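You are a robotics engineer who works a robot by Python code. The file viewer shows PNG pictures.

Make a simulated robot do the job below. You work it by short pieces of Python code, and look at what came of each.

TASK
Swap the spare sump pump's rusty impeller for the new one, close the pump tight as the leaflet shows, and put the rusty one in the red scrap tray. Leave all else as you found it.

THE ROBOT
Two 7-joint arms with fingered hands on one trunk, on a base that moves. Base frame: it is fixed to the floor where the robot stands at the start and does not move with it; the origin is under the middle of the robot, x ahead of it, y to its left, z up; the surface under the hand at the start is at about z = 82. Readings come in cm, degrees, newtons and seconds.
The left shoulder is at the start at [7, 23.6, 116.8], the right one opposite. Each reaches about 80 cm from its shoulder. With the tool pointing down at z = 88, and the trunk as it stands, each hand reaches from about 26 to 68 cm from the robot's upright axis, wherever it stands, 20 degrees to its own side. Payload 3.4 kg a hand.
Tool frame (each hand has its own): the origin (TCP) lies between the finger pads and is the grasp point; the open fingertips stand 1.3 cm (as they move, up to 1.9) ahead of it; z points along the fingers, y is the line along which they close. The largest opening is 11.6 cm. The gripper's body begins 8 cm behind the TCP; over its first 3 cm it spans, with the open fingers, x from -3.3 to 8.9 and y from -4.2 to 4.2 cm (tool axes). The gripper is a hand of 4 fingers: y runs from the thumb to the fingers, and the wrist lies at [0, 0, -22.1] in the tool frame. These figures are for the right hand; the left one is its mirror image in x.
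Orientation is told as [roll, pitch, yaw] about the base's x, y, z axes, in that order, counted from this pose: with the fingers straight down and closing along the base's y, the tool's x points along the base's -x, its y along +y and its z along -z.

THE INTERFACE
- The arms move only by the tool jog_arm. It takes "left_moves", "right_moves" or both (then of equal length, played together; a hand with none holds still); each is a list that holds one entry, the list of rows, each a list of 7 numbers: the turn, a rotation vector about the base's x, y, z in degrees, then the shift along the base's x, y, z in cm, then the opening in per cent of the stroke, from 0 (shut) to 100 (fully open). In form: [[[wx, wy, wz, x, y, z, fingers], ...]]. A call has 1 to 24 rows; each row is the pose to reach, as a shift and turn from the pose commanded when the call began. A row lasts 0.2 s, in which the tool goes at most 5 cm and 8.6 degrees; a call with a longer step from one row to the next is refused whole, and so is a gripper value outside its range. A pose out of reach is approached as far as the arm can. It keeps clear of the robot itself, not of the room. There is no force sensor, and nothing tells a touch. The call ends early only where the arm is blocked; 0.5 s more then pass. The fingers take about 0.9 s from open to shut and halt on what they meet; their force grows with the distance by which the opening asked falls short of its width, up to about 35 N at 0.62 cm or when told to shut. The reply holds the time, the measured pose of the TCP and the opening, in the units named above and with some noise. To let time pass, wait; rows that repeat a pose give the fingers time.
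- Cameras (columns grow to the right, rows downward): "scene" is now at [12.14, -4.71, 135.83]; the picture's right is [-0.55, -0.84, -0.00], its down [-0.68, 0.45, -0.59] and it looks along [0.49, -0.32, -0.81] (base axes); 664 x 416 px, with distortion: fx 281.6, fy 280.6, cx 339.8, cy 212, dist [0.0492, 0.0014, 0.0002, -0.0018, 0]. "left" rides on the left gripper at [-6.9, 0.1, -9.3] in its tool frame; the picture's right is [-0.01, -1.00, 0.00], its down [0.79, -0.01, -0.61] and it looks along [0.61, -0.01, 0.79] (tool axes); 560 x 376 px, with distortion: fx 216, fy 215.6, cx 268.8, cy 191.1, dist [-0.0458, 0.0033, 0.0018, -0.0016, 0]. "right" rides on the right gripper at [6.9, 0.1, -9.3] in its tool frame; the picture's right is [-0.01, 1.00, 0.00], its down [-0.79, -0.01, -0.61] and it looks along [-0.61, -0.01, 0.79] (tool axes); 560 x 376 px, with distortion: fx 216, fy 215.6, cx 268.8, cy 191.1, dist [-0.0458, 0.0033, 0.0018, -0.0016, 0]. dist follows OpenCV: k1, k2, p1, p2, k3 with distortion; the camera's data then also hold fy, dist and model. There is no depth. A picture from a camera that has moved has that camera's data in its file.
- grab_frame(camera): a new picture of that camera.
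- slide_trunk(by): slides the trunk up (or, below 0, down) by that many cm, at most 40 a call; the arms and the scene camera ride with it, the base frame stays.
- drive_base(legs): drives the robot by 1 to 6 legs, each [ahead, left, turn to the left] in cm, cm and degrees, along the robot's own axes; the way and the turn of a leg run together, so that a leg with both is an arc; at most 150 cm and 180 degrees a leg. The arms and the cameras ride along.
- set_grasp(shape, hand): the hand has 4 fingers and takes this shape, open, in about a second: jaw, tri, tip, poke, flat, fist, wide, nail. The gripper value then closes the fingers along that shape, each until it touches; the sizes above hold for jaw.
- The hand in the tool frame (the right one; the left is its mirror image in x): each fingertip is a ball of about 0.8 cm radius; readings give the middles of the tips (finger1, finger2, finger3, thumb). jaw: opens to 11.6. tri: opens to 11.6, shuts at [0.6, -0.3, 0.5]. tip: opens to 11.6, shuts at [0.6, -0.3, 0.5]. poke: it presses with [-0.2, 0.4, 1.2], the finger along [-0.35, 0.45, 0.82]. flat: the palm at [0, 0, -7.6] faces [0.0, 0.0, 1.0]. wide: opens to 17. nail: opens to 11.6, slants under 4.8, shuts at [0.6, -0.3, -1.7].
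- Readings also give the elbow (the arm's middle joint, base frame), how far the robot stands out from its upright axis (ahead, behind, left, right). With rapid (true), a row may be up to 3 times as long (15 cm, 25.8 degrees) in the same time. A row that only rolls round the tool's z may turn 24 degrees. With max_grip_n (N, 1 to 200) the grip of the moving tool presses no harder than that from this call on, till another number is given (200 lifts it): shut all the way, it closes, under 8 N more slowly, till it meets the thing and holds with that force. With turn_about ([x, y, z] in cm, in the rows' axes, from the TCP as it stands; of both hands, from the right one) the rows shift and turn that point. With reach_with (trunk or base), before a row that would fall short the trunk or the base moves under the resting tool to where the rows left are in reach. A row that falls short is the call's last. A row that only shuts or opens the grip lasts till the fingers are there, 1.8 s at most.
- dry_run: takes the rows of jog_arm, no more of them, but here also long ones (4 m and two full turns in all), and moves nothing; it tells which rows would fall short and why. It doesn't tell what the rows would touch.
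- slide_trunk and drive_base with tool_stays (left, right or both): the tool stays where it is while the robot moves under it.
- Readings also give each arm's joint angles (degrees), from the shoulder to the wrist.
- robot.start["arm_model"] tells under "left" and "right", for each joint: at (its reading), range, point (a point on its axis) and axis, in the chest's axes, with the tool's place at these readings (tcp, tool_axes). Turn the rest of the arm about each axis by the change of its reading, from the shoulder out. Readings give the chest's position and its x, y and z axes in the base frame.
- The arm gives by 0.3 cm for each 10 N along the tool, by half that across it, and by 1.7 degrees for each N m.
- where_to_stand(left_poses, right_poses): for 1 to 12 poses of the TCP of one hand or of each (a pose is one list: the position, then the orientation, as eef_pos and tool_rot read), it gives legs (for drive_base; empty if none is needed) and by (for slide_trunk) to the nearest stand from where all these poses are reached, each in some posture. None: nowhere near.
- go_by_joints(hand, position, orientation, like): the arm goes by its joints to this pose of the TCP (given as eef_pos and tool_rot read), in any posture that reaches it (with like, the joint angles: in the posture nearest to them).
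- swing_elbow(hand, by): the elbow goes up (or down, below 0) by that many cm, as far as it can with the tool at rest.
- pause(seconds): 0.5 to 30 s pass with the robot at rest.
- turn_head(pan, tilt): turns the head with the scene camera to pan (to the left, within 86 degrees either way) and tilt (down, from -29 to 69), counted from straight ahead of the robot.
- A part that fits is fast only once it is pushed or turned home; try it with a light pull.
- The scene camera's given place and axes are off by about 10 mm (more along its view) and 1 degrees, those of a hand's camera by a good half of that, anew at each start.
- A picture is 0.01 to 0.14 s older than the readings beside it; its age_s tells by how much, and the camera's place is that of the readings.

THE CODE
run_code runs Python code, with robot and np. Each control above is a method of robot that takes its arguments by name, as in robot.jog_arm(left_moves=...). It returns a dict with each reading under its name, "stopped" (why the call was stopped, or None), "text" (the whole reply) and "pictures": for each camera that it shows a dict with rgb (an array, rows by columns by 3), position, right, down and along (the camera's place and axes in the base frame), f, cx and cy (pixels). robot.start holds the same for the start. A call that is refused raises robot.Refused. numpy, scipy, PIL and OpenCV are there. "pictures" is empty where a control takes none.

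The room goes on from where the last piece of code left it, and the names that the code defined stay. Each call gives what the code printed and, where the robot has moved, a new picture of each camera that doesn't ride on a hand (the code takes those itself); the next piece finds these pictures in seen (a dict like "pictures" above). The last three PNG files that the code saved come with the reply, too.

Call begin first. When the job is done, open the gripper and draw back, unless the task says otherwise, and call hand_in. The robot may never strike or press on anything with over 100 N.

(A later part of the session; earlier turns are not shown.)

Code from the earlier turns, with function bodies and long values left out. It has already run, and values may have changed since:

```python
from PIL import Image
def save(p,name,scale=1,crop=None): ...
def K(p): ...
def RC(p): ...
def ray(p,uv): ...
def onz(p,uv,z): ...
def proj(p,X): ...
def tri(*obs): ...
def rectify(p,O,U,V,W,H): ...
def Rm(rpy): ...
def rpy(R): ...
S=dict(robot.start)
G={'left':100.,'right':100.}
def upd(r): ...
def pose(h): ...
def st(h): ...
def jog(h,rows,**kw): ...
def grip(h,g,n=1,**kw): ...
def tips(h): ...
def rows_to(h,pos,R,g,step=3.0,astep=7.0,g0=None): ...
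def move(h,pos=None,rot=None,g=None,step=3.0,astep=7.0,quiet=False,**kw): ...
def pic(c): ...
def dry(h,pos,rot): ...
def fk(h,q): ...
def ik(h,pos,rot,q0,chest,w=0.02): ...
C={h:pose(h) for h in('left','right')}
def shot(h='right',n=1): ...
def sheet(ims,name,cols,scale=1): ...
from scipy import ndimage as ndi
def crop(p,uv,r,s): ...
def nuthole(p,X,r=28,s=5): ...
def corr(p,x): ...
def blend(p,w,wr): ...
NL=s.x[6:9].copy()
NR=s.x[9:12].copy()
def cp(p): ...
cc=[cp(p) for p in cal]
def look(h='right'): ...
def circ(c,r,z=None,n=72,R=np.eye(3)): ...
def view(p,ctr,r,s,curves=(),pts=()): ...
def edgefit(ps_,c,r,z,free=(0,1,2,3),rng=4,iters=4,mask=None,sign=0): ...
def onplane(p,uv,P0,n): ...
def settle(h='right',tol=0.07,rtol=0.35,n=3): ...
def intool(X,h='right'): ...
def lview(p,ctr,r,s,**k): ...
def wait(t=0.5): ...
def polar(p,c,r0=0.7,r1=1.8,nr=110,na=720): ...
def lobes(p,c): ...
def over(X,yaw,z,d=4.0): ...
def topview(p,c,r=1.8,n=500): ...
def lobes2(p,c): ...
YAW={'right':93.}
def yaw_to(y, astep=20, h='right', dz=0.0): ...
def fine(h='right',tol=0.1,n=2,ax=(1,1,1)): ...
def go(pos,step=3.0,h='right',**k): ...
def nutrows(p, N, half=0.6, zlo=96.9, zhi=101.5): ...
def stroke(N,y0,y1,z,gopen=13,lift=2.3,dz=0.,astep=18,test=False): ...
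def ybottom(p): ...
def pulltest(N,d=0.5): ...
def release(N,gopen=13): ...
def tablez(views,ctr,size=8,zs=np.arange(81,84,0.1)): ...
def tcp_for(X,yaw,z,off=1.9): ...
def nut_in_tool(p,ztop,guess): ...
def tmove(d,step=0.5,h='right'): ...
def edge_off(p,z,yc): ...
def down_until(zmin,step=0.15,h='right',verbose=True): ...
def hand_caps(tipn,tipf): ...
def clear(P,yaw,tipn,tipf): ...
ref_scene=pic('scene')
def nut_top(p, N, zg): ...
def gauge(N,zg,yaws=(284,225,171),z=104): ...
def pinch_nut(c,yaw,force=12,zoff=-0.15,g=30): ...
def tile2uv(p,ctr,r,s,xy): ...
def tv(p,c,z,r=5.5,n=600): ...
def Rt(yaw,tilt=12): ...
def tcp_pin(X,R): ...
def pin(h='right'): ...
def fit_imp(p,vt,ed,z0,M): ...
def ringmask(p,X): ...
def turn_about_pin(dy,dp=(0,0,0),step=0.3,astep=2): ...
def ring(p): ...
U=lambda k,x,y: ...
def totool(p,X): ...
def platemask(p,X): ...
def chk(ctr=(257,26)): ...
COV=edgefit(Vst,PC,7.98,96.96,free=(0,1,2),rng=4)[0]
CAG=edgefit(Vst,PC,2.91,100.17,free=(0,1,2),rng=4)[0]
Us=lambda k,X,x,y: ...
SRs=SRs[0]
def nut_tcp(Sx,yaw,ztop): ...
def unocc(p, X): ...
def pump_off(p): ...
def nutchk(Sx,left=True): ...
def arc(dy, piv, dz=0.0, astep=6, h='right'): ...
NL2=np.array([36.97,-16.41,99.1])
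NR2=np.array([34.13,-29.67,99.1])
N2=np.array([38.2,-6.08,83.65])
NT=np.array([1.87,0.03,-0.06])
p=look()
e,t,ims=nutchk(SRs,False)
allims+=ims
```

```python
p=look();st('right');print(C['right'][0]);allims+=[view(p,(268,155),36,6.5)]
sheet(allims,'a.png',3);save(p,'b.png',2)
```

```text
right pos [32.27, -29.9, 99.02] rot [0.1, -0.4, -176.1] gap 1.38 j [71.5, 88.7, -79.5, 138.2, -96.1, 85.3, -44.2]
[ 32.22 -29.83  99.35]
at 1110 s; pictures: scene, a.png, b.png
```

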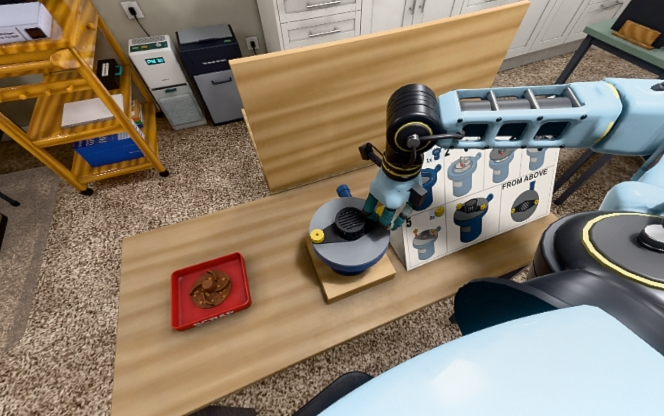

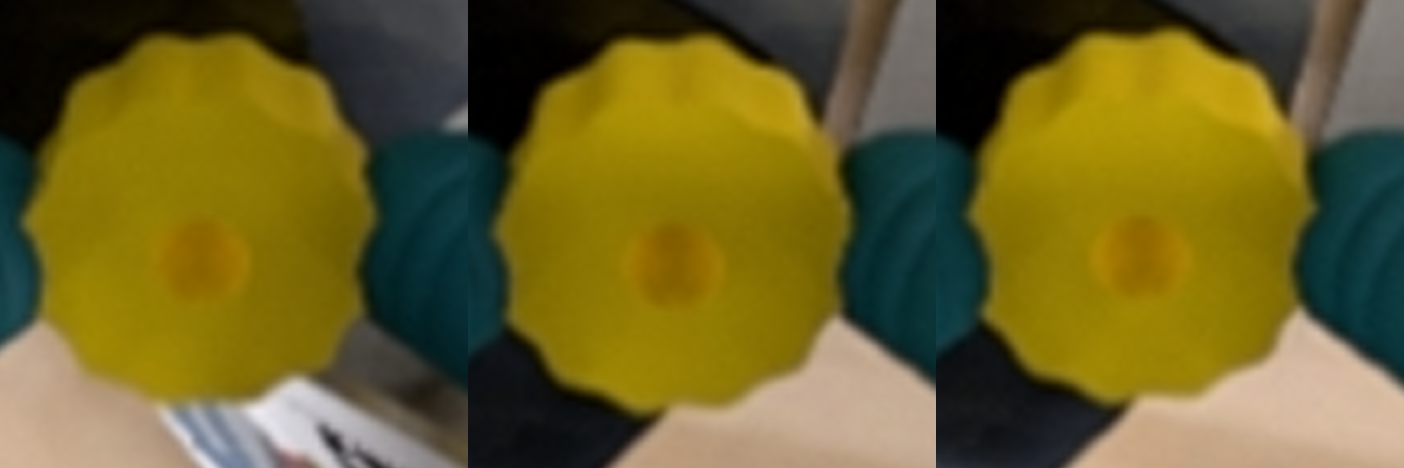

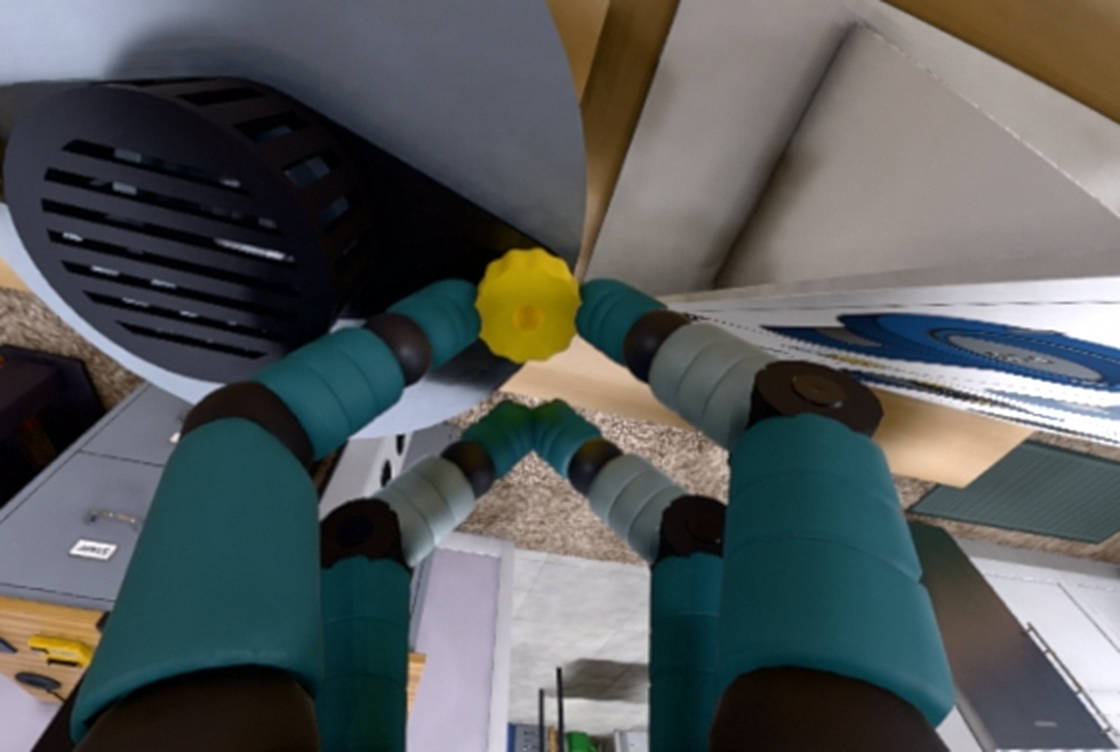

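```python
go(C['right'][0]+[0,0,-0.25],0.2);grip('right',26);go(C['right'][0]+[0,0,2.8],0.8);grip('right',13,max_grip_n=200)
go([NR2[0],NR2[1],101.8],1.5);print(YAW)
zR=99.1
for k in range(10):
    pp,t=stroke(NR2,284,171,zR,dz=-0.03,astep=15);zR-=0.03;print(pp,t[:,1],S['right_elbow'])
V,a=gauge(NR2,98.9,yaws=(171,225,284))
sheet([view(q,a,40,6,[circ(a,1.23)]) for q in V],'a.png',3)
```

```text
{'right': 184.0}
[34.04, -29.57, 98.95] [ 0.55  0.49 -0.37 -0.26] [11.59, -50.43, 124.03]
[34.2, -29.75, 99.08] [ 0.4   0.31 -0.28  0.05] [11.85, -50.77, 123.49]
[34.08, -29.69, 99.04] [ 0.62  0.5  -0.38 -0.37] [11.92, -50.53, 123.4]
[34.16, -29.65, 98.95] [ 0.57  0.3  -0.34  0.01] [11.76, -50.61, 122.85]
[34.15, -29.59, 98.96] [ 0.66  0.39 -0.47 -0.37] [11.81, -50.6, 122.48]
[34.17, -29.64, 98.88] [ 0.41  0.38 -0.18 -0.25] [11.71, -50.65, 122.38]
[34.13, -29.74, 98.95] [ 0.56  0.48 -0.39  0.03] [11.72, -50.52, 122.17]
[33.98, -29.76, 98.86] [ 0.5   0.16 -0.31 -0.35] [11.61, -50.5, 122.3]
[34.11, -29.67, 98.84] [ 0.32  0.28 -0.29 -0.18] [11.66, -50.5, 121.9]
[34.17, -29.66, 98.79] [ 0.5   0.47 -0.34 -0.38] [12.01, -50.75, 121.84]
nut [ 34.14 -29.68  98.96] plate [ 35.68 -23.02  97.  ] cage [ 35.65 -22.97 100.21] rise 0.09
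at 1243 s; pictures: scene, a.png
```

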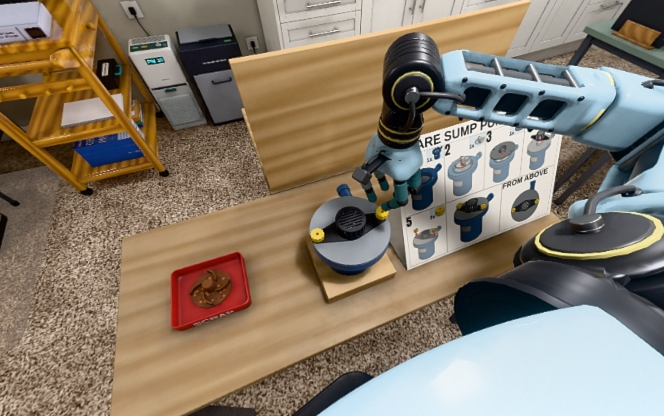

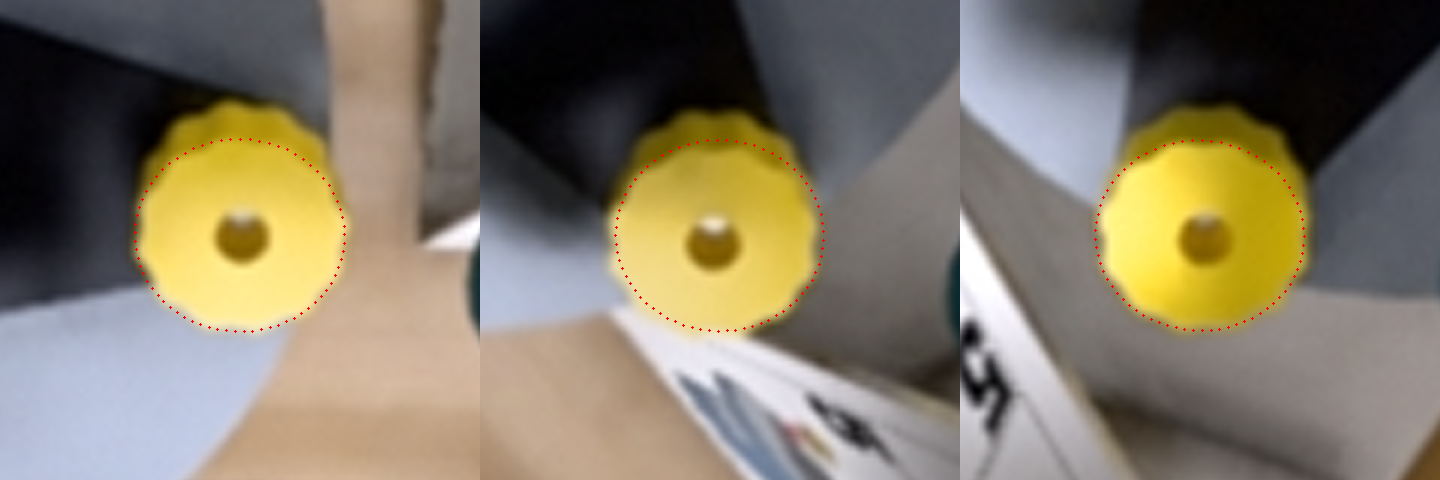

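```python
def lobes3(p,c):
    x=edgefit([p],c,1.23,c[2],free=(0,1),rng=4)[0];c=np.array([x[0],x[1],c[2]])
    v=p['position'][:2]-c[:2];a0=np.arctan2(v[1],v[0]);Z=0;W=0
    for z,sg in((c[2],-1),(c[2]-1.2,1)):
        im,rr,t=polar(p,np.r_[c[:2],z],0.95,1.55,61);f=ndi.gaussian_filter(im.astype(float),(2,1,0))
        y=np.minimum(f[...,0],f[...,1]*1.1)-f[...,2]
        g=np.clip(-np.gradient(y,axis=0),0,None)**3;R=(g*rr[:,None]).sum(0)/(g.sum(0)+1e-9);w=g.max(0)**(1/3)
        ok=(sg*np.cos(t-a0)>0.3)&(w>0.6)
        if ok.sum()<60: continue
        A=np.c_[np.ones(len(t)),np.cos(t),np.sin(t),np.cos(2*t),np.sin(2*t),np.cos(12*t),np.sin(12*t)]
        k=np.linalg.lstsq(A[ok]*w[ok,None],R[ok]*w[ok],rcond=None)[0];ww=(w[ok]**2).sum();Z+=(k[5]+1j*k[6])*ww;W+=ww
    return Z/W
def ph(z): return round(float(np.degrees(np.angle(z))/12%30),1),round(float(abs(z)),3)
print([ph(lobes3(q,a)) for q in V]);print([ph(lobes3(cc[i],NR)) for i in(6,7,9)],[ph(lobes3(cc[i],NL)) for i in(7,8,9)])
def phase(N,ztop,yaws,z=103):
    go([N[0],N[1],z],1.5);g0=G['right'];grip('right',34);Z=[];Vv=[]
    for y in yaws:
        yaw_to(y);q=look();Vv.append(q);Z.append(lobes3(q,np.r_[N[:2],ztop]))
    grip('right',g0);print('phase',ph(np.mean(Z)),[ph(z_) for z_ in Z]);return Vv
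phase(NR2,98.9,(284,));ims=[]
for k in range(4):
    pp,t=stroke(NR2,284,171,98.8,dz=-0.02,astep=12);print(pp,t[:,1],S['right_tool_rot'])
    Vv=phase(NR2,98.87,(171,284));ims.append(topview(Vv[1],np.r_[NR2[:2],98.87],n=400))
sheet(ims,'a.png',4)
```

```text
[(29.0, 0.026), (28.9, 0.026), (28.9, 0.024)]
[(17.7, 0.017), (17.9, 0.026), (17.8, 0.025)] [(18.0, 0.024), (17.8, 0.021), (18.6, 0.021)]
phase (28.8, 0.026) [(28.8, 0.026)]
[34.18, -29.62, 98.83] [ 0.33  0.32 -0.29 -0.18] [0.2, 0.1, 171.3]
phase (19.6, 0.024) [(19.5, 0.024), (19.7, 0.023)]
[34.1, -29.73, 98.74] [ 0.51  0.43 -0.42 -0.43] [0.0, 0.1, 171.0]
phase (29.7, 0.027) [(29.6, 0.027), (29.8, 0.026)]
[34.04, -29.62, 98.8] [ 0.5   0.53 -0.46 -0.19] [-0.1, 0.0, 171.1]
phase (21.6, 0.024) [(21.7, 0.024), (21.5, 0.024)]
[34.09, -29.59, 98.71] [ 0.4   0.41 -0.22 -0.06] [0.1, 0.1, 171.1]
phase (9.2, 0.026) [(9.3, 0.028), (9.0, 0.024)]
at 1313 s; pictures: scene, a.png
```

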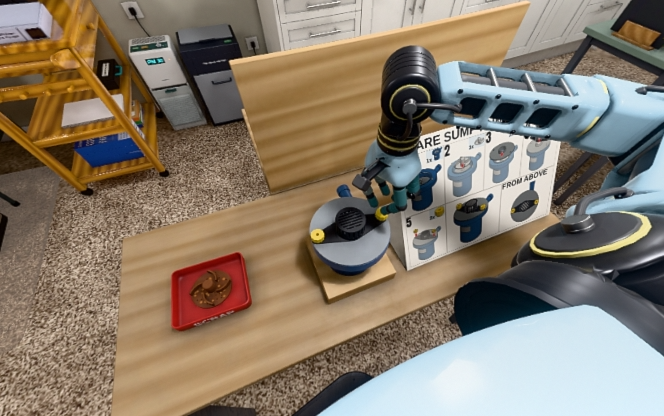

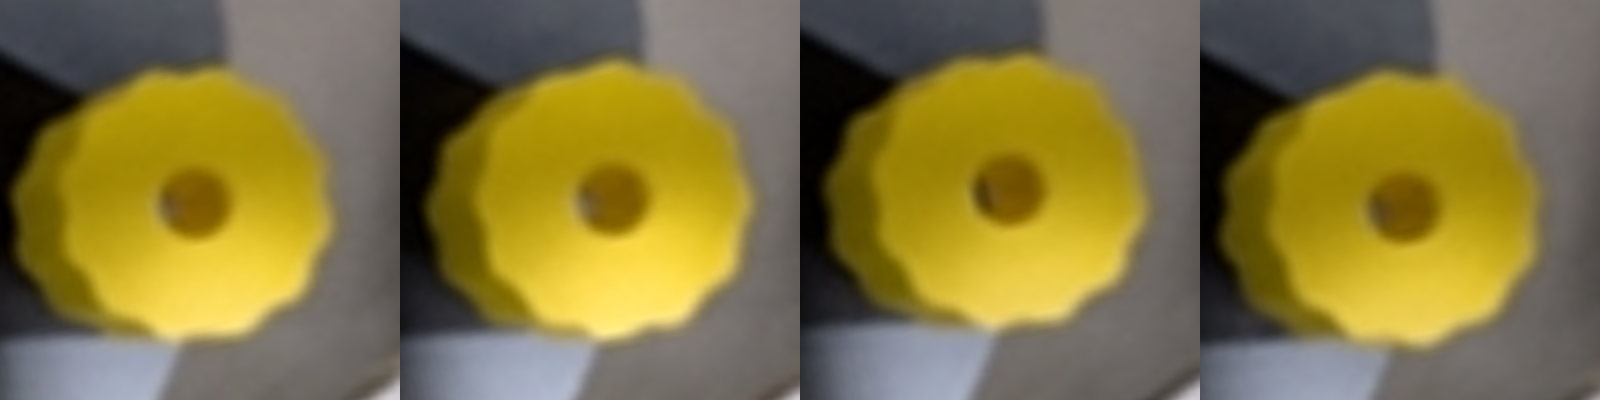

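```python
def phase(N,ztop,yaws,z=103):
    go([N[0],N[1],z],1.5);g0=G['right'];grip('right',34);Z=[]
    for y in yaws:
        yaw_to(y);q=look();Z.append(lobes3(q,np.r_[N[:2],ztop]))
    grip('right',g0);print('phase',ph(np.mean(Z)));return ph(np.mean(Z))[0]
def dph(a,b): return (a-b+15)%30-15
last=9.2
for k in range(5):
    pp,t=stroke(NR2,284,171,98.75,dz=0,astep=12);print(pp,t[:,1],S['right_tool_rot'])
    now=phase(NR2,98.84,(171,284))
    if abs(dph(now,last))<1: break
    last=now
V,a=gauge(NR2,98.85,yaws=(284,225,171))
sheet([view(q,a,40,6,[circ(a,1.23)]) for q in V],'a.png',3)
```

```text
[34.19, -29.7, 98.67] [ 0.34  0.32 -0.27 -0.16] [0.0, 0.0, 170.8]
phase (2.4, 0.027)
[34.16, -29.78, 98.69] [ 0.48  0.4  -0.18 -0.03] [0.0, 0.0, 171.1]
phase (1.7, 0.027)
nut [ 34.11 -29.68  98.84] plate [ 35.63 -23.05  96.92] cage [ 35.57 -23.   100.15] rise 0.04
at 1353 s; pictures: scene, a.png
```

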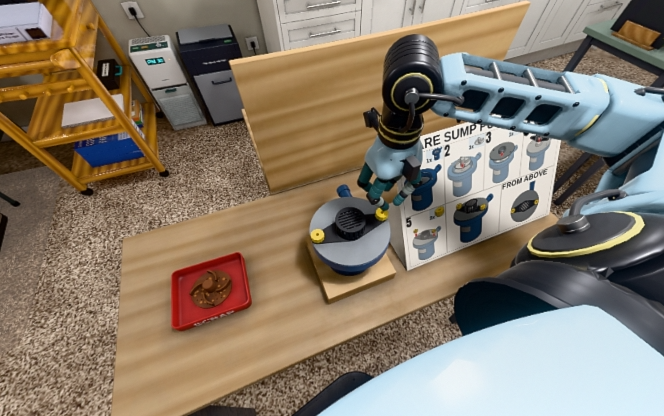

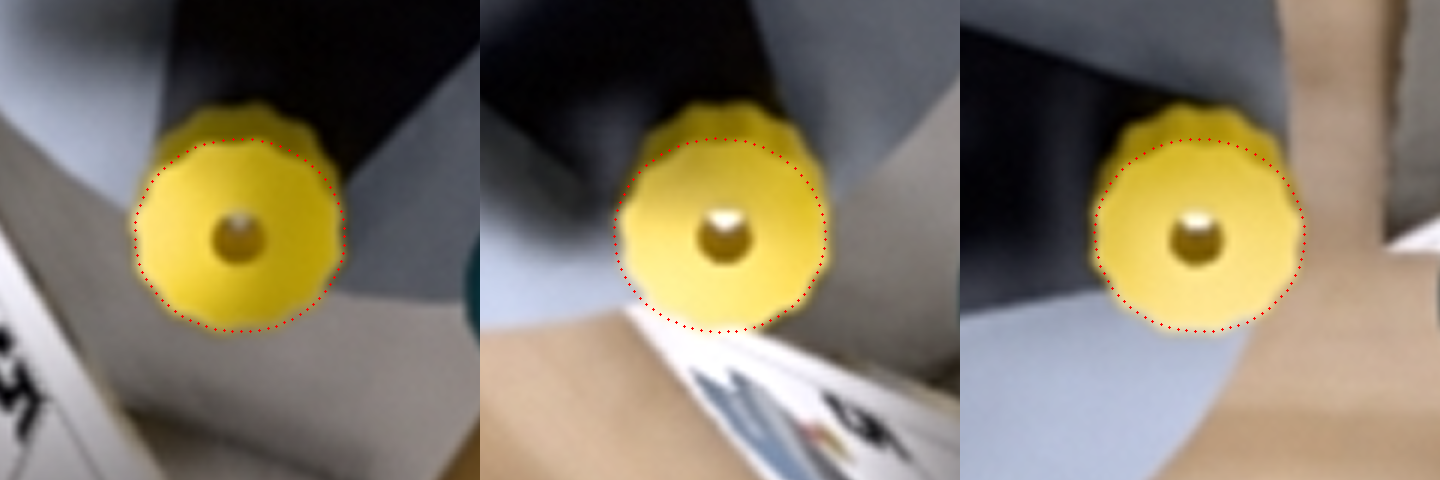

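```python
def snug(N,y0,dy,force=200,pyaws=(171,284)):
    go([N[0],N[1],103],1.5);yaw_to(y0);c=np.r_[N[:2],98.84]
    grip('right',27)
    go(tcp_for(c,y0,101),1.5);fine(n=1);go(tcp_for(c,y0,98.68),0.8);fine()
    for k in range(3):
        p0=look();cb,ct=nut_in_tool(p0,98.84,c);d=np.array([ct[0]-1.9,ct[1]-0.03,0])
        if np.abs(d).max()<0.08: break
        tmove(np.clip(d*0.7,-.4,.4))
    grip('right',0,max_grip_n=force);p1=look();t1=tips('right')[[0,3]].ravel()
    arc(dy,[ct[0],ct[1],0],astep=3);p2=look();print('in tool',ct,t1,tips('right')[[0,3]].ravel(),S['right_tool_rot'],'cmd',YAW)
    grip('right',27);go(C['right'][0]+[0,0,2.8],0.8);grip('right',27,max_grip_n=200)
    return [view(q,(268,160),45,5) for q in(p0,p1,p2)]
ims=snug(NR2,222,-22,force=25);now=phase(NR2,98.84,(200,284))
sheet(ims,'a.png',3)
```

```text
in tool [ 1.91  0.03 -0.22] [ 1.92  1.77  0.43  1.91 -1.73  0.4 ] [ 1.88  1.75  0.36  1.87 -1.62  0.23] [0.0, 0.0, -159.8] cmd {'right': 200.0}
phase (12.1, 0.025)
at 1374 s; pictures: scene, a.png
```

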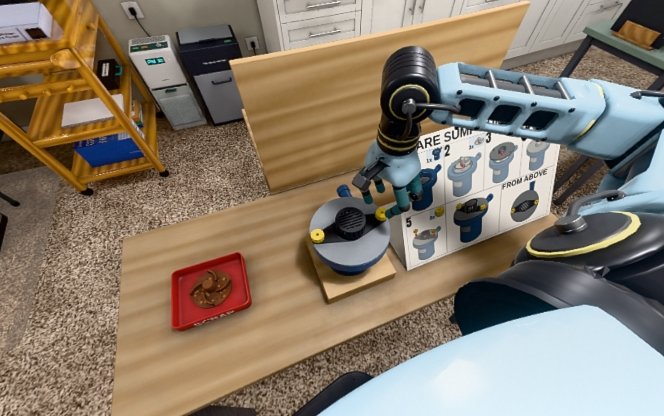

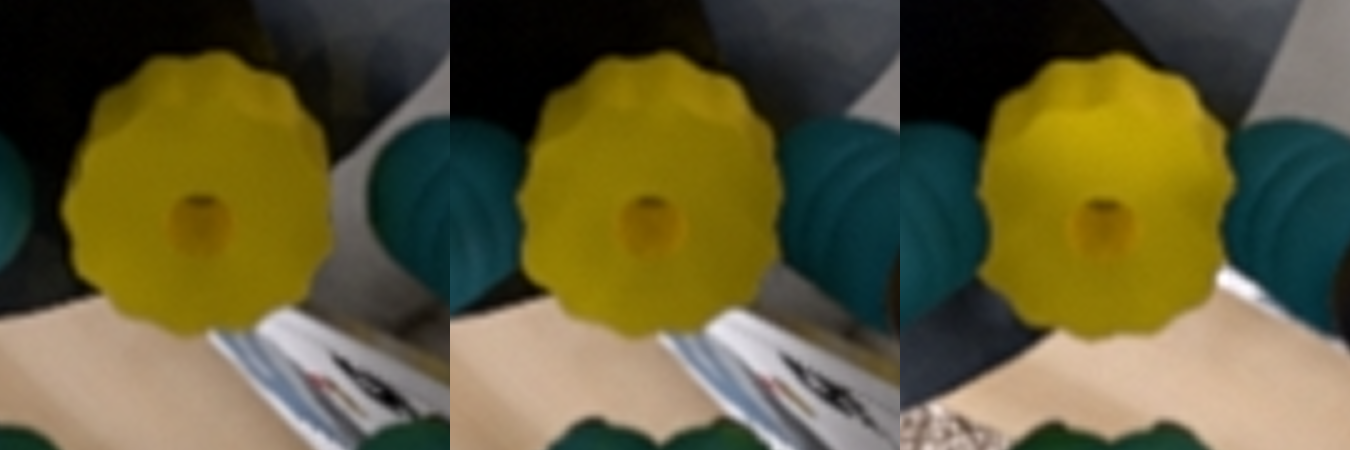

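```python
def lobes_in(p,N):
    c=np.r_[N[:2],98.84];x=edgefit([p],c,1.23,c[2],free=(0,1),rng=4)[0];c=np.array([x[0],x[1],c[2]])
    return ph(lobes3(p,c))[0]
def snug(N,y0,dy,force=25,stp=9.5):
    go([N[0],N[1],103],1.5);yaw_to(y0);c=np.r_[N[:2],98.84]
    grip('right',27)
    go(tcp_for(c,y0,101),1.5);fine(n=1);go(tcp_for(c,y0,98.68),0.8);fine()
    for k in range(3):
        p0=look();cb,ct=nut_in_tool(p0,98.84,c);d=np.array([ct[0]-1.9,ct[1]-0.03,0])
        if np.abs(d).max()<0.08: break
        tmove(np.clip(d*0.7,-.4,.4))
    P=[lobes_in(p0,N)]
    grip('right',0,max_grip_n=force);p1=look();P.append(lobes_in(p1,N));ims=[p0,p1];n=int(round(abs(dy)/stp));stall=0
    for k in range(n):
        arc(dy/n,[ct[0],ct[1],0],astep=3);p2=look();P.append(lobes_in(p2,N))
        if abs(dph(P[-1],P[-2]))<0.25*abs(dy/n): stall+=1
        if stall>=2: break
    ims.append(p2)
    grip('right',27);p3=look();P.append(lobes_in(p3,N));go(C['right'][0]+[0,0,2.8],0.8);grip('right',27,max_grip_n=200)
    D=[round(dph(b,a),1) for a,b in zip(P[:-1],P[1:])];print('steps',D,'total',round(sum(D),1),'end phase',P[-1])
    return sum(D),[view(q,(268,160),45,4) for q in ims]
allims=[]
for k in range(3):
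    tot,ims=snug(NR2,230,-38);allims+=ims
    if abs(tot)<8: break
sheet(allims,'a.png',3)
```

```text
steps [0.2, -6.7, -9.0, -8.7, -9.1, 0.7] total -32.6 end phase 9.4
steps [0.9, -5.8, -0.8, -1.7, -0.3] total -7.7 end phase 1.4
at 1415 s; pictures: scene, a.png
```

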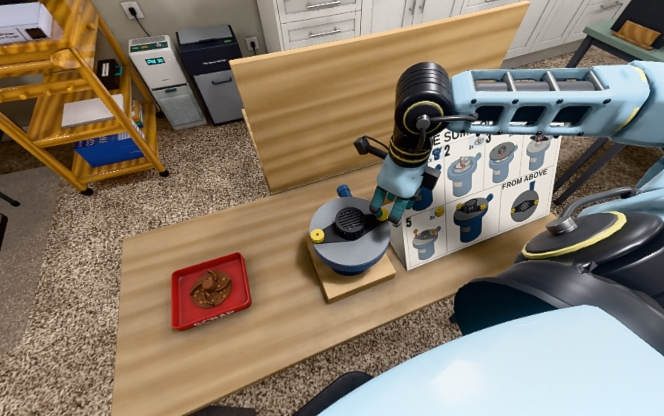

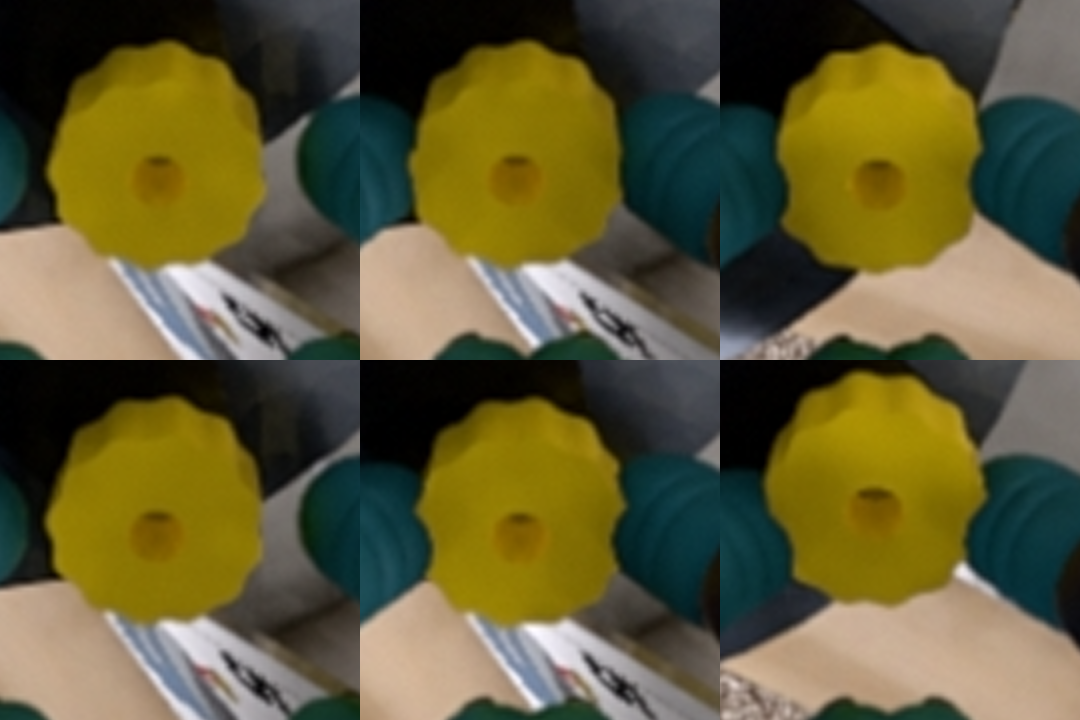

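```python
allims=[]
for k in range(3):
    tot,ims=snug(NR2,230,-36,force=200,stp=6);allims+=ims
    if abs(tot)<3: break
sheet(allims,'a.png',3)
```

```text
steps [0.3, -0.4, -2.2, -6.4, -5.4, -4.8, -5.5, 0.4] total -24.0 end phase 7.7
steps [0.4, -0.6, -2.7, -6.9, -5.8, -5.5, -1.1, -0.2] total -22.4 end phase 15.5
steps [0.1, 0.2, -2.4, -0.3, 1.4] total -1.0 end phase 13.6
at 1481 s; pictures: scene, a.png
```

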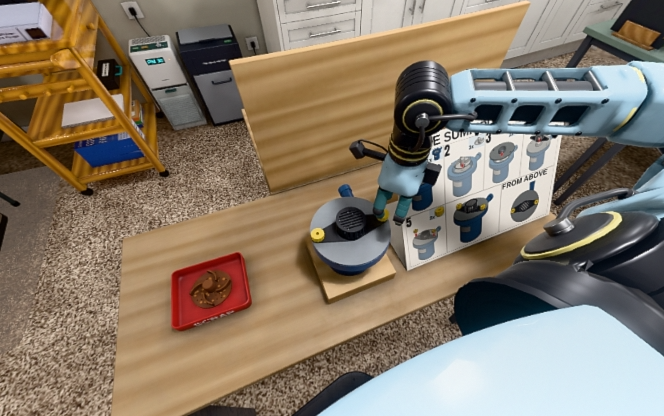

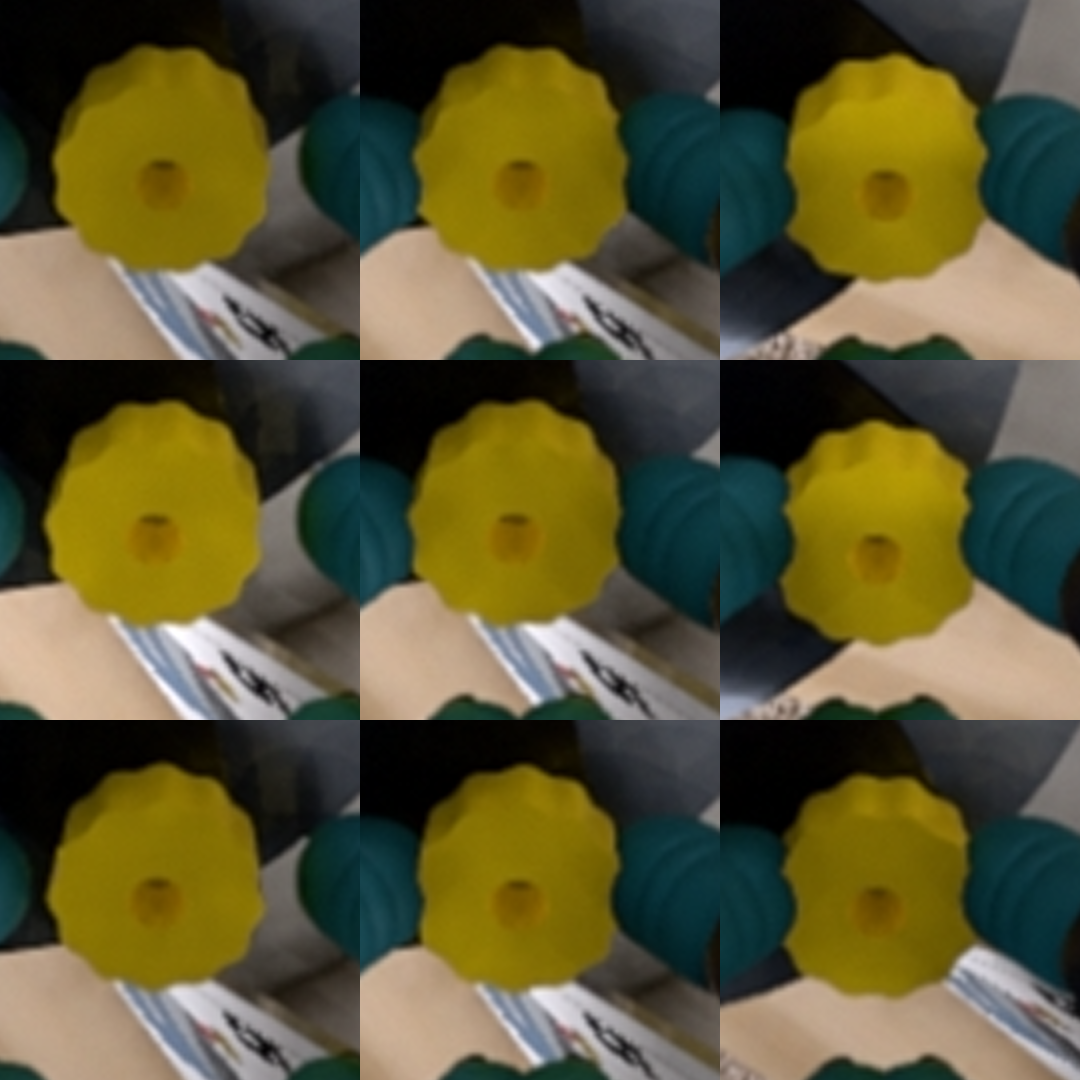

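```python
go([NR2[0],NR2[1],104.5],1.5);grip('right',13,max_grip_n=200);yaw_to(258);go([NL2[0],NL2[1],104.5],2);r=upd(robot.swing_elbow(hand='right',by=3));print(S['right_elbow'])
last=phase(NL2,98.9,(258,))
pp,t=stroke(NL2,282,-8,98.78,dz=-0.05,astep=14);last=phase(NL2,98.84,(-8,100))
for k in range(5):
    pp,t=stroke(NL2,100,-4,98.72,dz=0,astep=12);now=phase(NL2,98.84,(-4,100))
    if abs(dph(now,last))<1.5: break
    last=now
V,a=gauge(NL2,98.85,yaws=(100,180,260))
sheet([view(q,a,40,6,[circ(a,1.23)]) for q in V],'a.png',3)
```

```text
[25.27, -44.13, 120.88]
phase (29.8, 0.028)
phase (24.7, 0.023)
phase (12.1, 0.024)
phase (28.5, 0.024)
phase (28.0, 0.024)
nut [ 36.92 -16.52  98.75] plate [ 35.64 -23.1   96.91] cage [ 35.53 -23.1  100.17] rise -0.06
at 1571 s; pictures: scene, a.png
```

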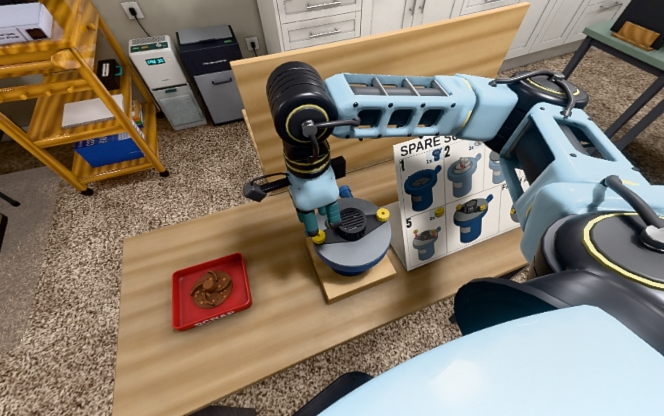

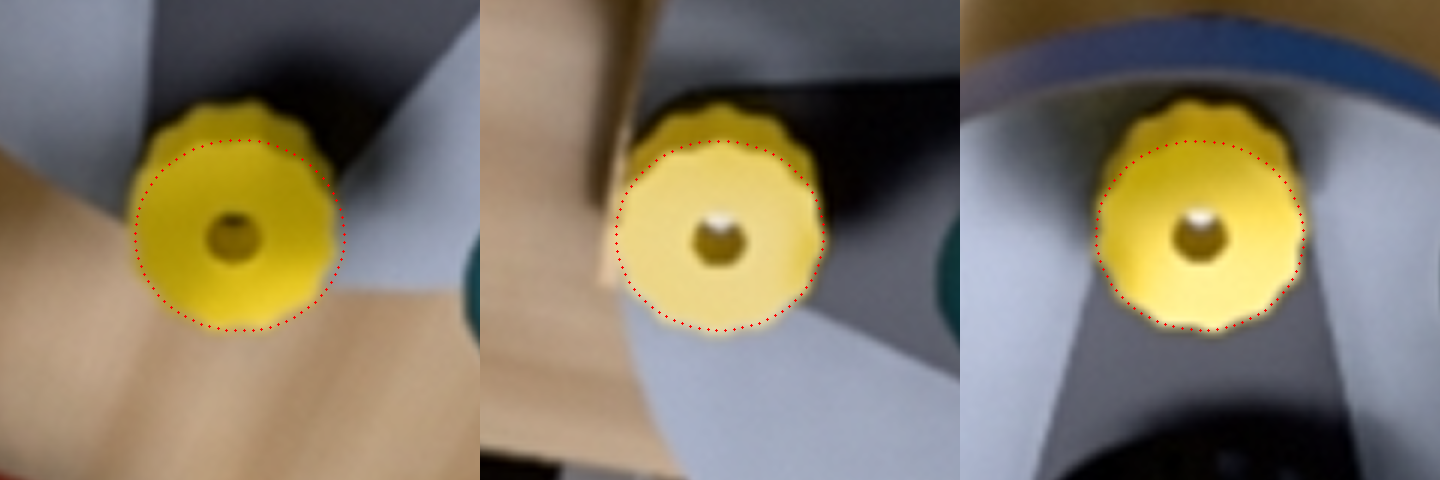

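```python
def snug(N,y0,dy,force=200,stp=7):
    go([N[0],N[1],103],1.5);yaw_to(y0);c=np.r_[N[:2],98.82]
    grip('right',27)
    go(tcp_for(c,y0,101),1.5);fine(n=1);go(tcp_for(c,y0,98.66),0.8);fine()
    for k in range(3):
        p0=look();cb,ct=nut_in_tool(p0,98.82,c);d=np.array([ct[0]-1.9,ct[1]-0.03,0])
        if np.abs(d).max()<0.08: break
        tmove(np.clip(d*0.7,-.4,.4))
    P=[lobes_in(p0,N)]
    grip('right',0,max_grip_n=force);p1=look();P.append(lobes_in(p1,N));ims=[p0,p1];n=int(round(abs(dy)/stp));stall=0
    for k in range(n):
        arc(dy/n,[ct[0],ct[1],0],astep=3);p2=look();P.append(lobes_in(p2,N))
        if k>=2: stall=stall+1 if abs(dph(P[-1],P[-2]))<0.3*abs(dy/n) else 0
        if stall>=2: break
    ims.append(p2)
    grip('right',27);p3=look();P.append(lobes_in(p3,N));go(C['right'][0]+[0,0,2.8],0.8);grip('right',27,max_grip_n=200)
    D=[round(dph(b,a),1) for a,b in zip(P[:-1],P[1:])];print('steps',D,'total',round(sum(D),1),'end phase',P[-1])
    return sum(D),[view(q,(268,160),45,4) for q in ims]
allims=[]
for k in range(3):
    tot,ims=snug(NL2,125,-91);allims+=ims
    if abs(tot)<4: break
sheet(allims,'a.png',3)
```

```text
steps [0.4, -7.2, -6.0, -6.1, -8.2, -6.4, -6.3, -8.2, -6.8, -6.7, -6.8, -6.1, -4.6, -0.5, 1.0] total -78.5 end phase 8.6
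steps [0.0, -1.1, -1.0, -6.5, -4.0, -3.7, -2.3, 13.8, 13.3, 11.2, -6.1, -6.6, 12.4, 0.7, 11.7] total 31.8 end phase 9.8
Traceback (most recent call last):
  File "code104", line 22, in <module>
    tot,ims=snug(NL2,125,-91);allims+=ims
            ~~~~^^^^^^^^^^^^^
  File "code104", line 13, in snug
    arc(dy/n,[ct[0],ct[1],0],astep=3);p2=look();P.append(lobes_in(p2,N))
                                                         ~~~~~~~~^^^^^^
  File "code101", line 4, in lobes_in
    return ph(lobes3(p,c))[0]
              ~~~~~~^^^^^
  File "code98", line 13, in lobes3
    return Z/W
           ~^~
ZeroDivisionError: division by zero
at 1684 s; pictures: scene
```

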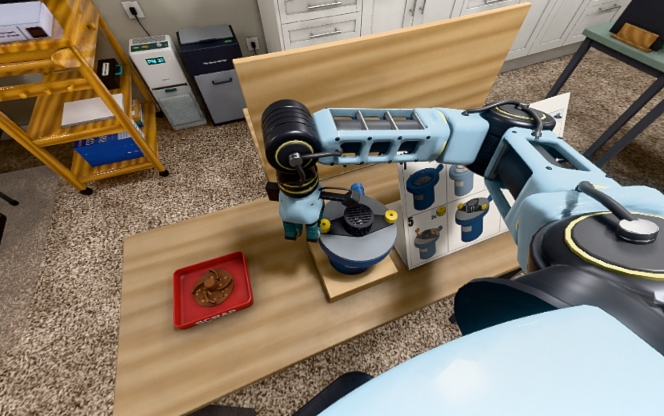

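```python
p=look();psn=pic('scene');st('right');print(tips('right'),C['right'][0],YAW,G,S['right_elbow'],S['chest position'])
save(p,'a.png',2)
sheet([view(psn,(355,235),90,4.5),view(ref_scene,(353,235),90,4.5)],'b.png',2)
sheet(allims,'c.png',3)
```

```text
right pos [38.71, -14.67, 98.98] rot [-0.4, 0.2, 47.6] gap 0.01 j [61.9, 48.6, -67.3, 123.3, -105.2, 100.5, 112.0]
[[ 1.86 -0.35 -0.07]
 [-1.94  0.3   0.48]
 [-1.86 -0.37  0.42]
 [ 1.28 -0.24  0.13]] [ 38.38 -15.56  98.66] {'right': 48.0} {'left': 100.0, 'right': 0.0} [25.2, -42.38, 116.63] [0.29, 0.7, 124.78]
at 1685 s; pictures: scene, a.png, b.png, c.png
```

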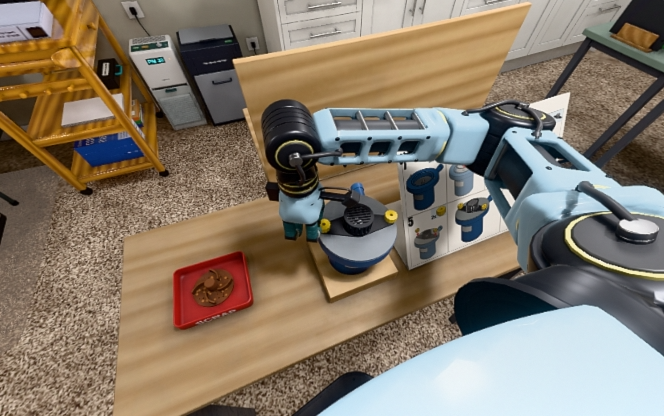

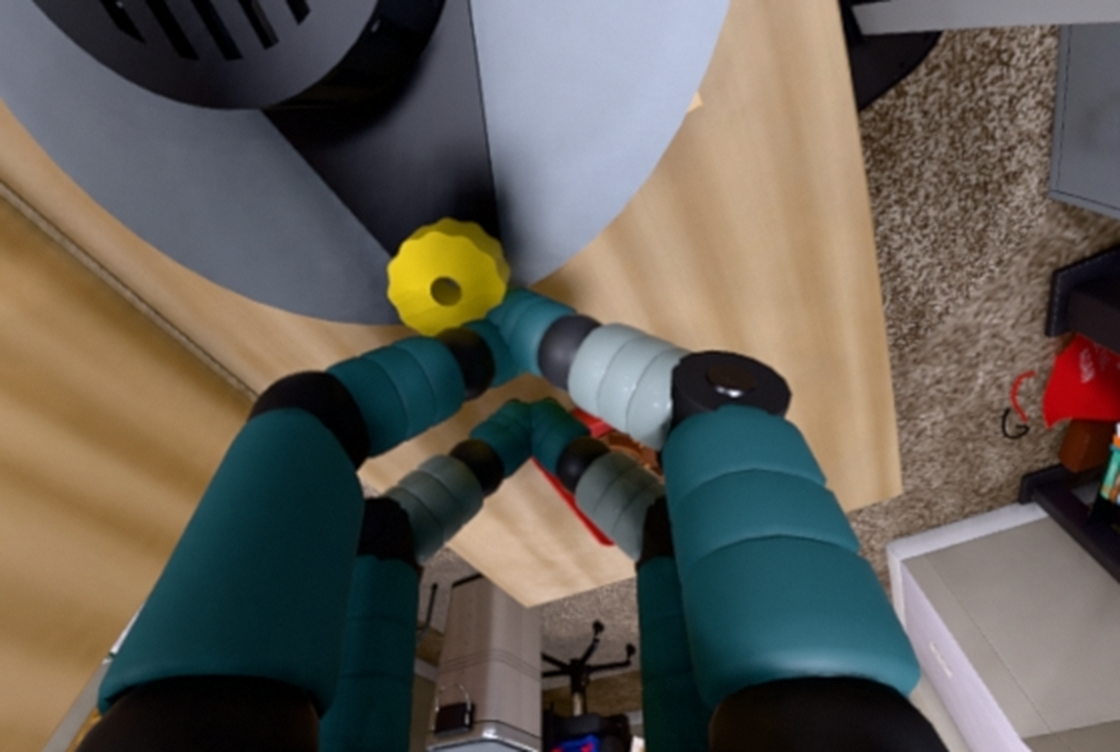

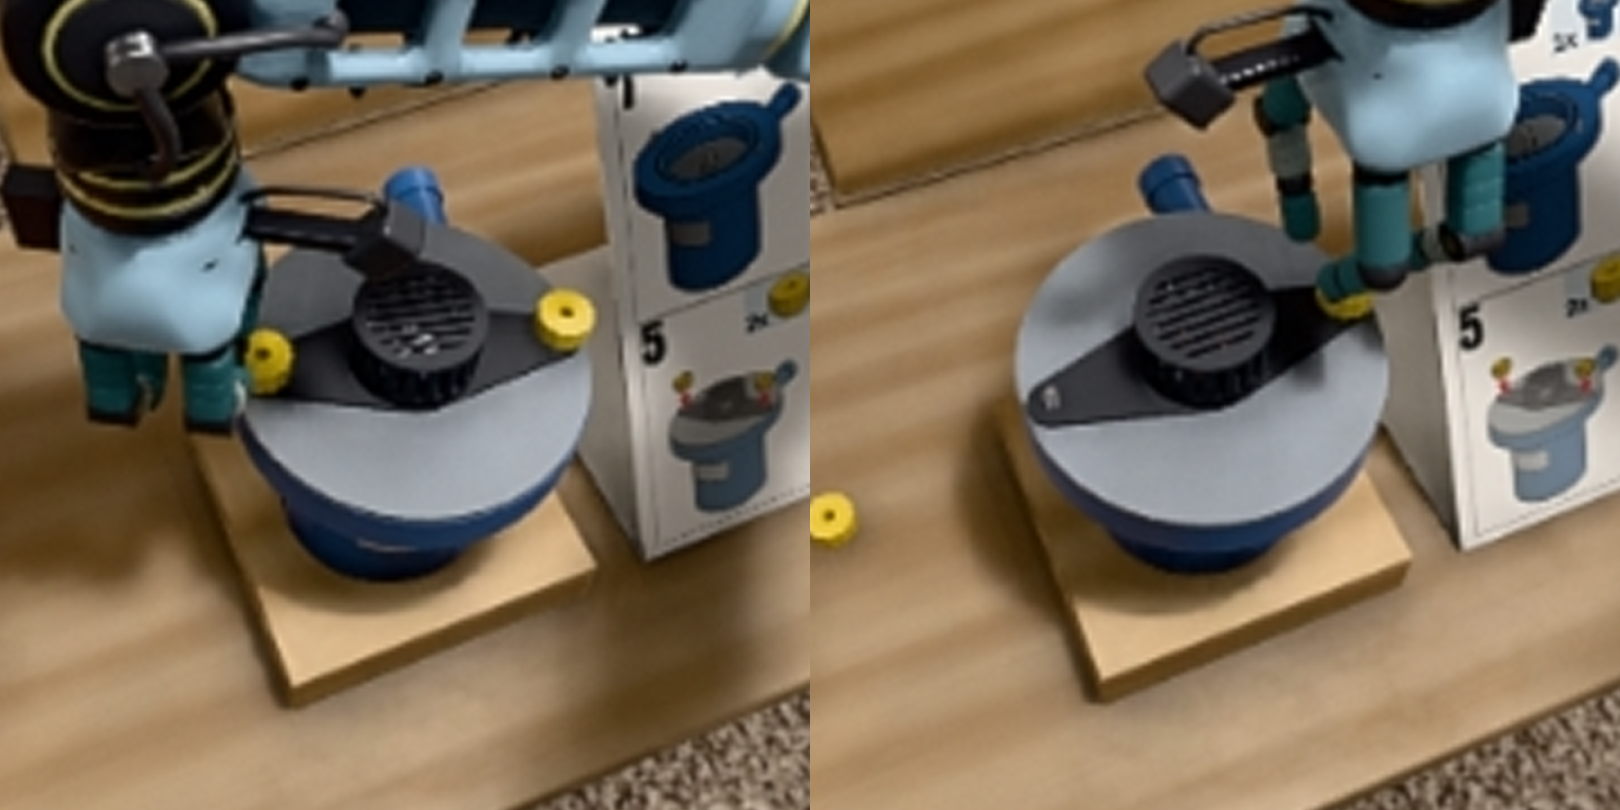

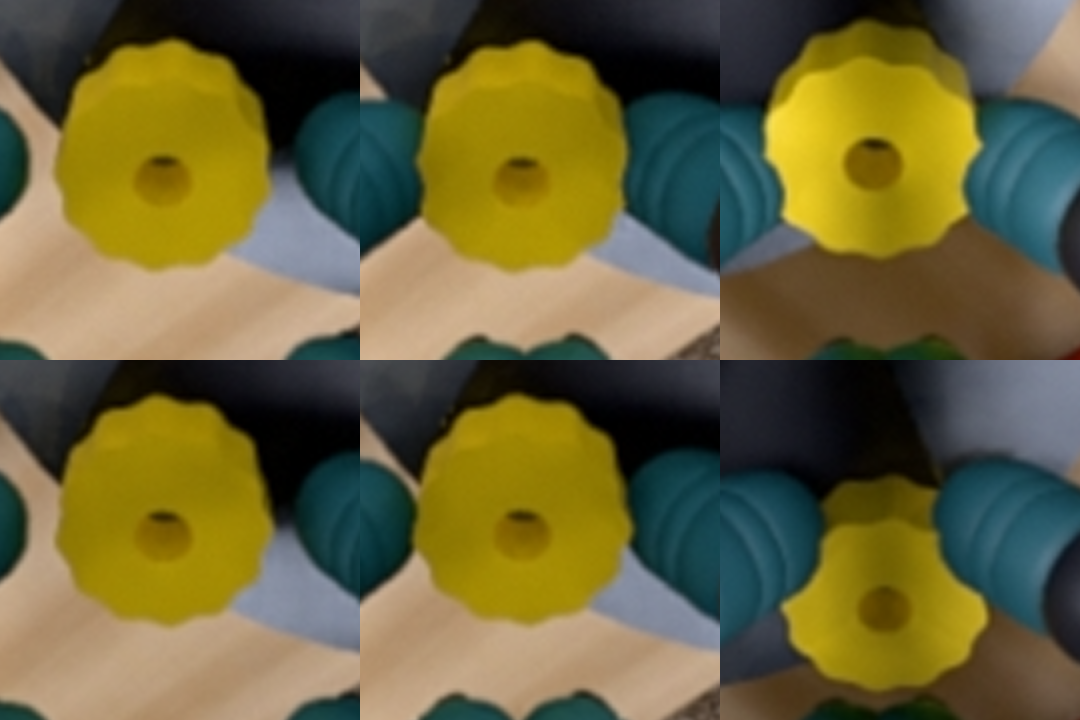

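```python
ims=[view(psn,(355,235),80,3.5)];ims2=[p]
u=np.array([0.3,0.95,0.0])
for k in range(2):
    go(C['right'][0]+u*0.8,0.08);q=look();qs=pic('scene');print(C['right'][0],S['right_eef_pos'],S['chest position'],tips('right')[[0,3]].ravel())
    ims.append(view(qs,(355,235),80,3.5));ims2.append(q)
sheet(ims,'a.png',3);sheet(ims2,'b.png',3)
```

```text
[ 38.62 -14.8   98.66] [38.8, -14.15, 98.87] [0.25, 0.46, 124.8] [ 1.86 -0.35 -0.07  1.28 -0.24  0.13]
[ 38.86 -14.04  98.66] [38.94, -13.64, 98.43] [0.3, 0.22, 125.0] [ 1.86 -0.35 -0.07  1.28 -0.24  0.13]
at 1691 s; pictures: scene, a.png, b.png
```

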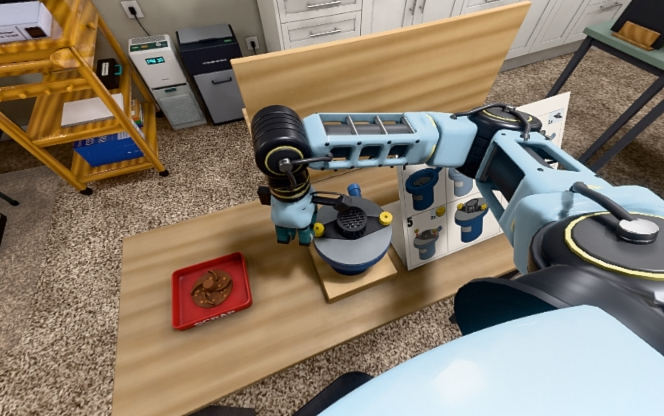

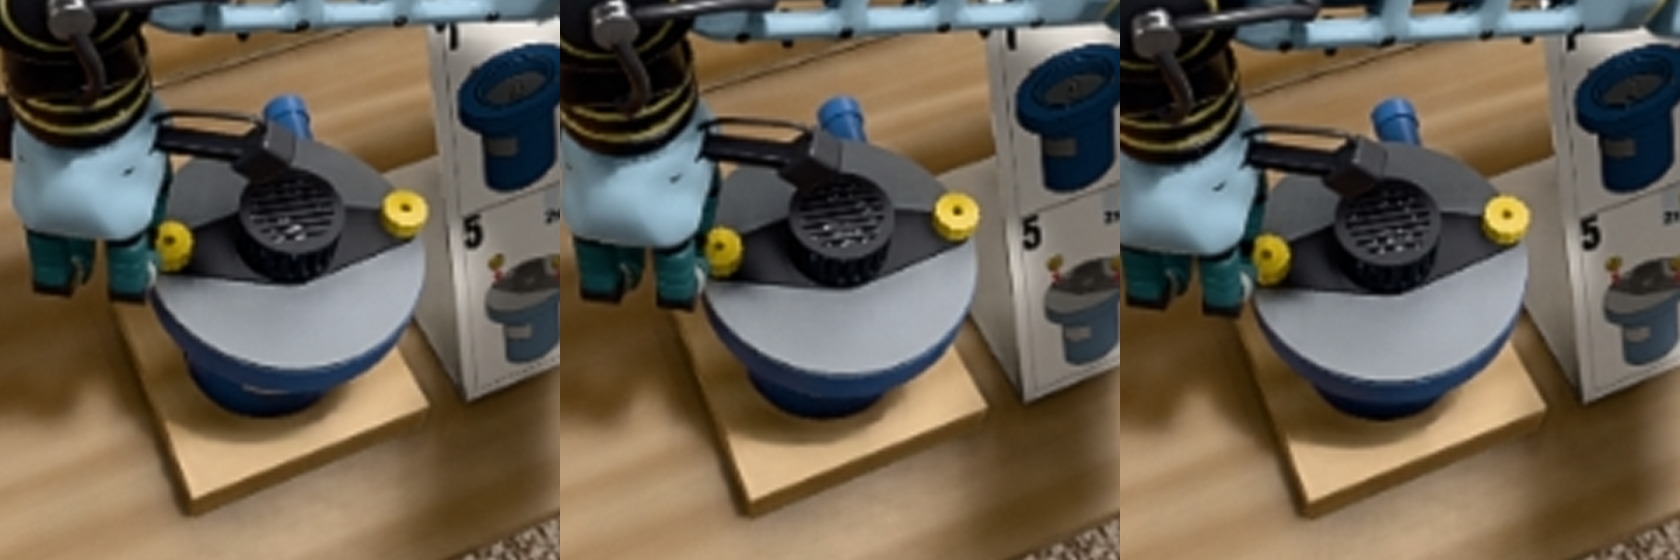

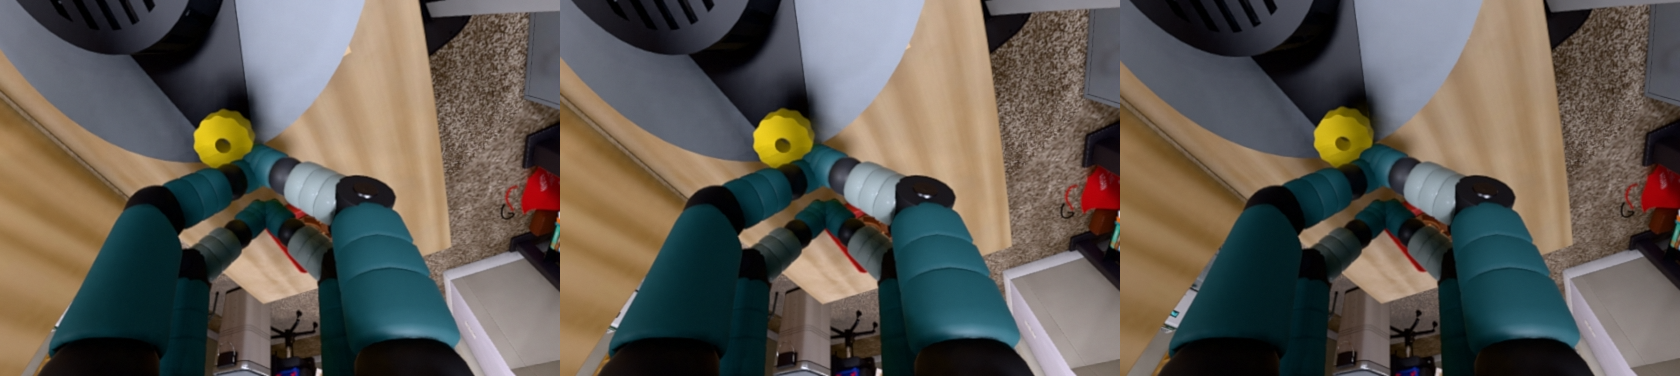

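```python
ims=[];ims2=[]
for k in range(3):
    go(C['right'][0]+u*0.7+[0,0,0.05],0.08);q=look();qs=pic('scene');print(C['right'][0],S['right_eef_pos'],S['chest position'],tips('right')[[0,3]].ravel())
    ims.append(view(qs,(355,235),80,3.5));ims2.append(q)
sheet(ims,'a.png',3);sheet(ims2,'b.png',3)
```

```text
[ 39.07 -13.38  98.71] [39.08, -13.38, 98.72] [0.21, 0.06, 124.81] [ 1.86 -0.35 -0.07  1.38 -0.36  0.33]
[ 39.28 -12.71  98.76] [39.29, -12.78, 98.77] [0.21, 0.05, 124.81] [ 1.86 -0.35 -0.07  1.35 -0.2   0.23]
[ 39.49 -12.05  98.81] [39.46, -11.94, 98.93] [0.22, 0.05, 124.81] [ 1.86 -0.35 -0.07  1.35 -0.2   0.23]
at 1698 s; pictures: scene, a.png, b.png
```

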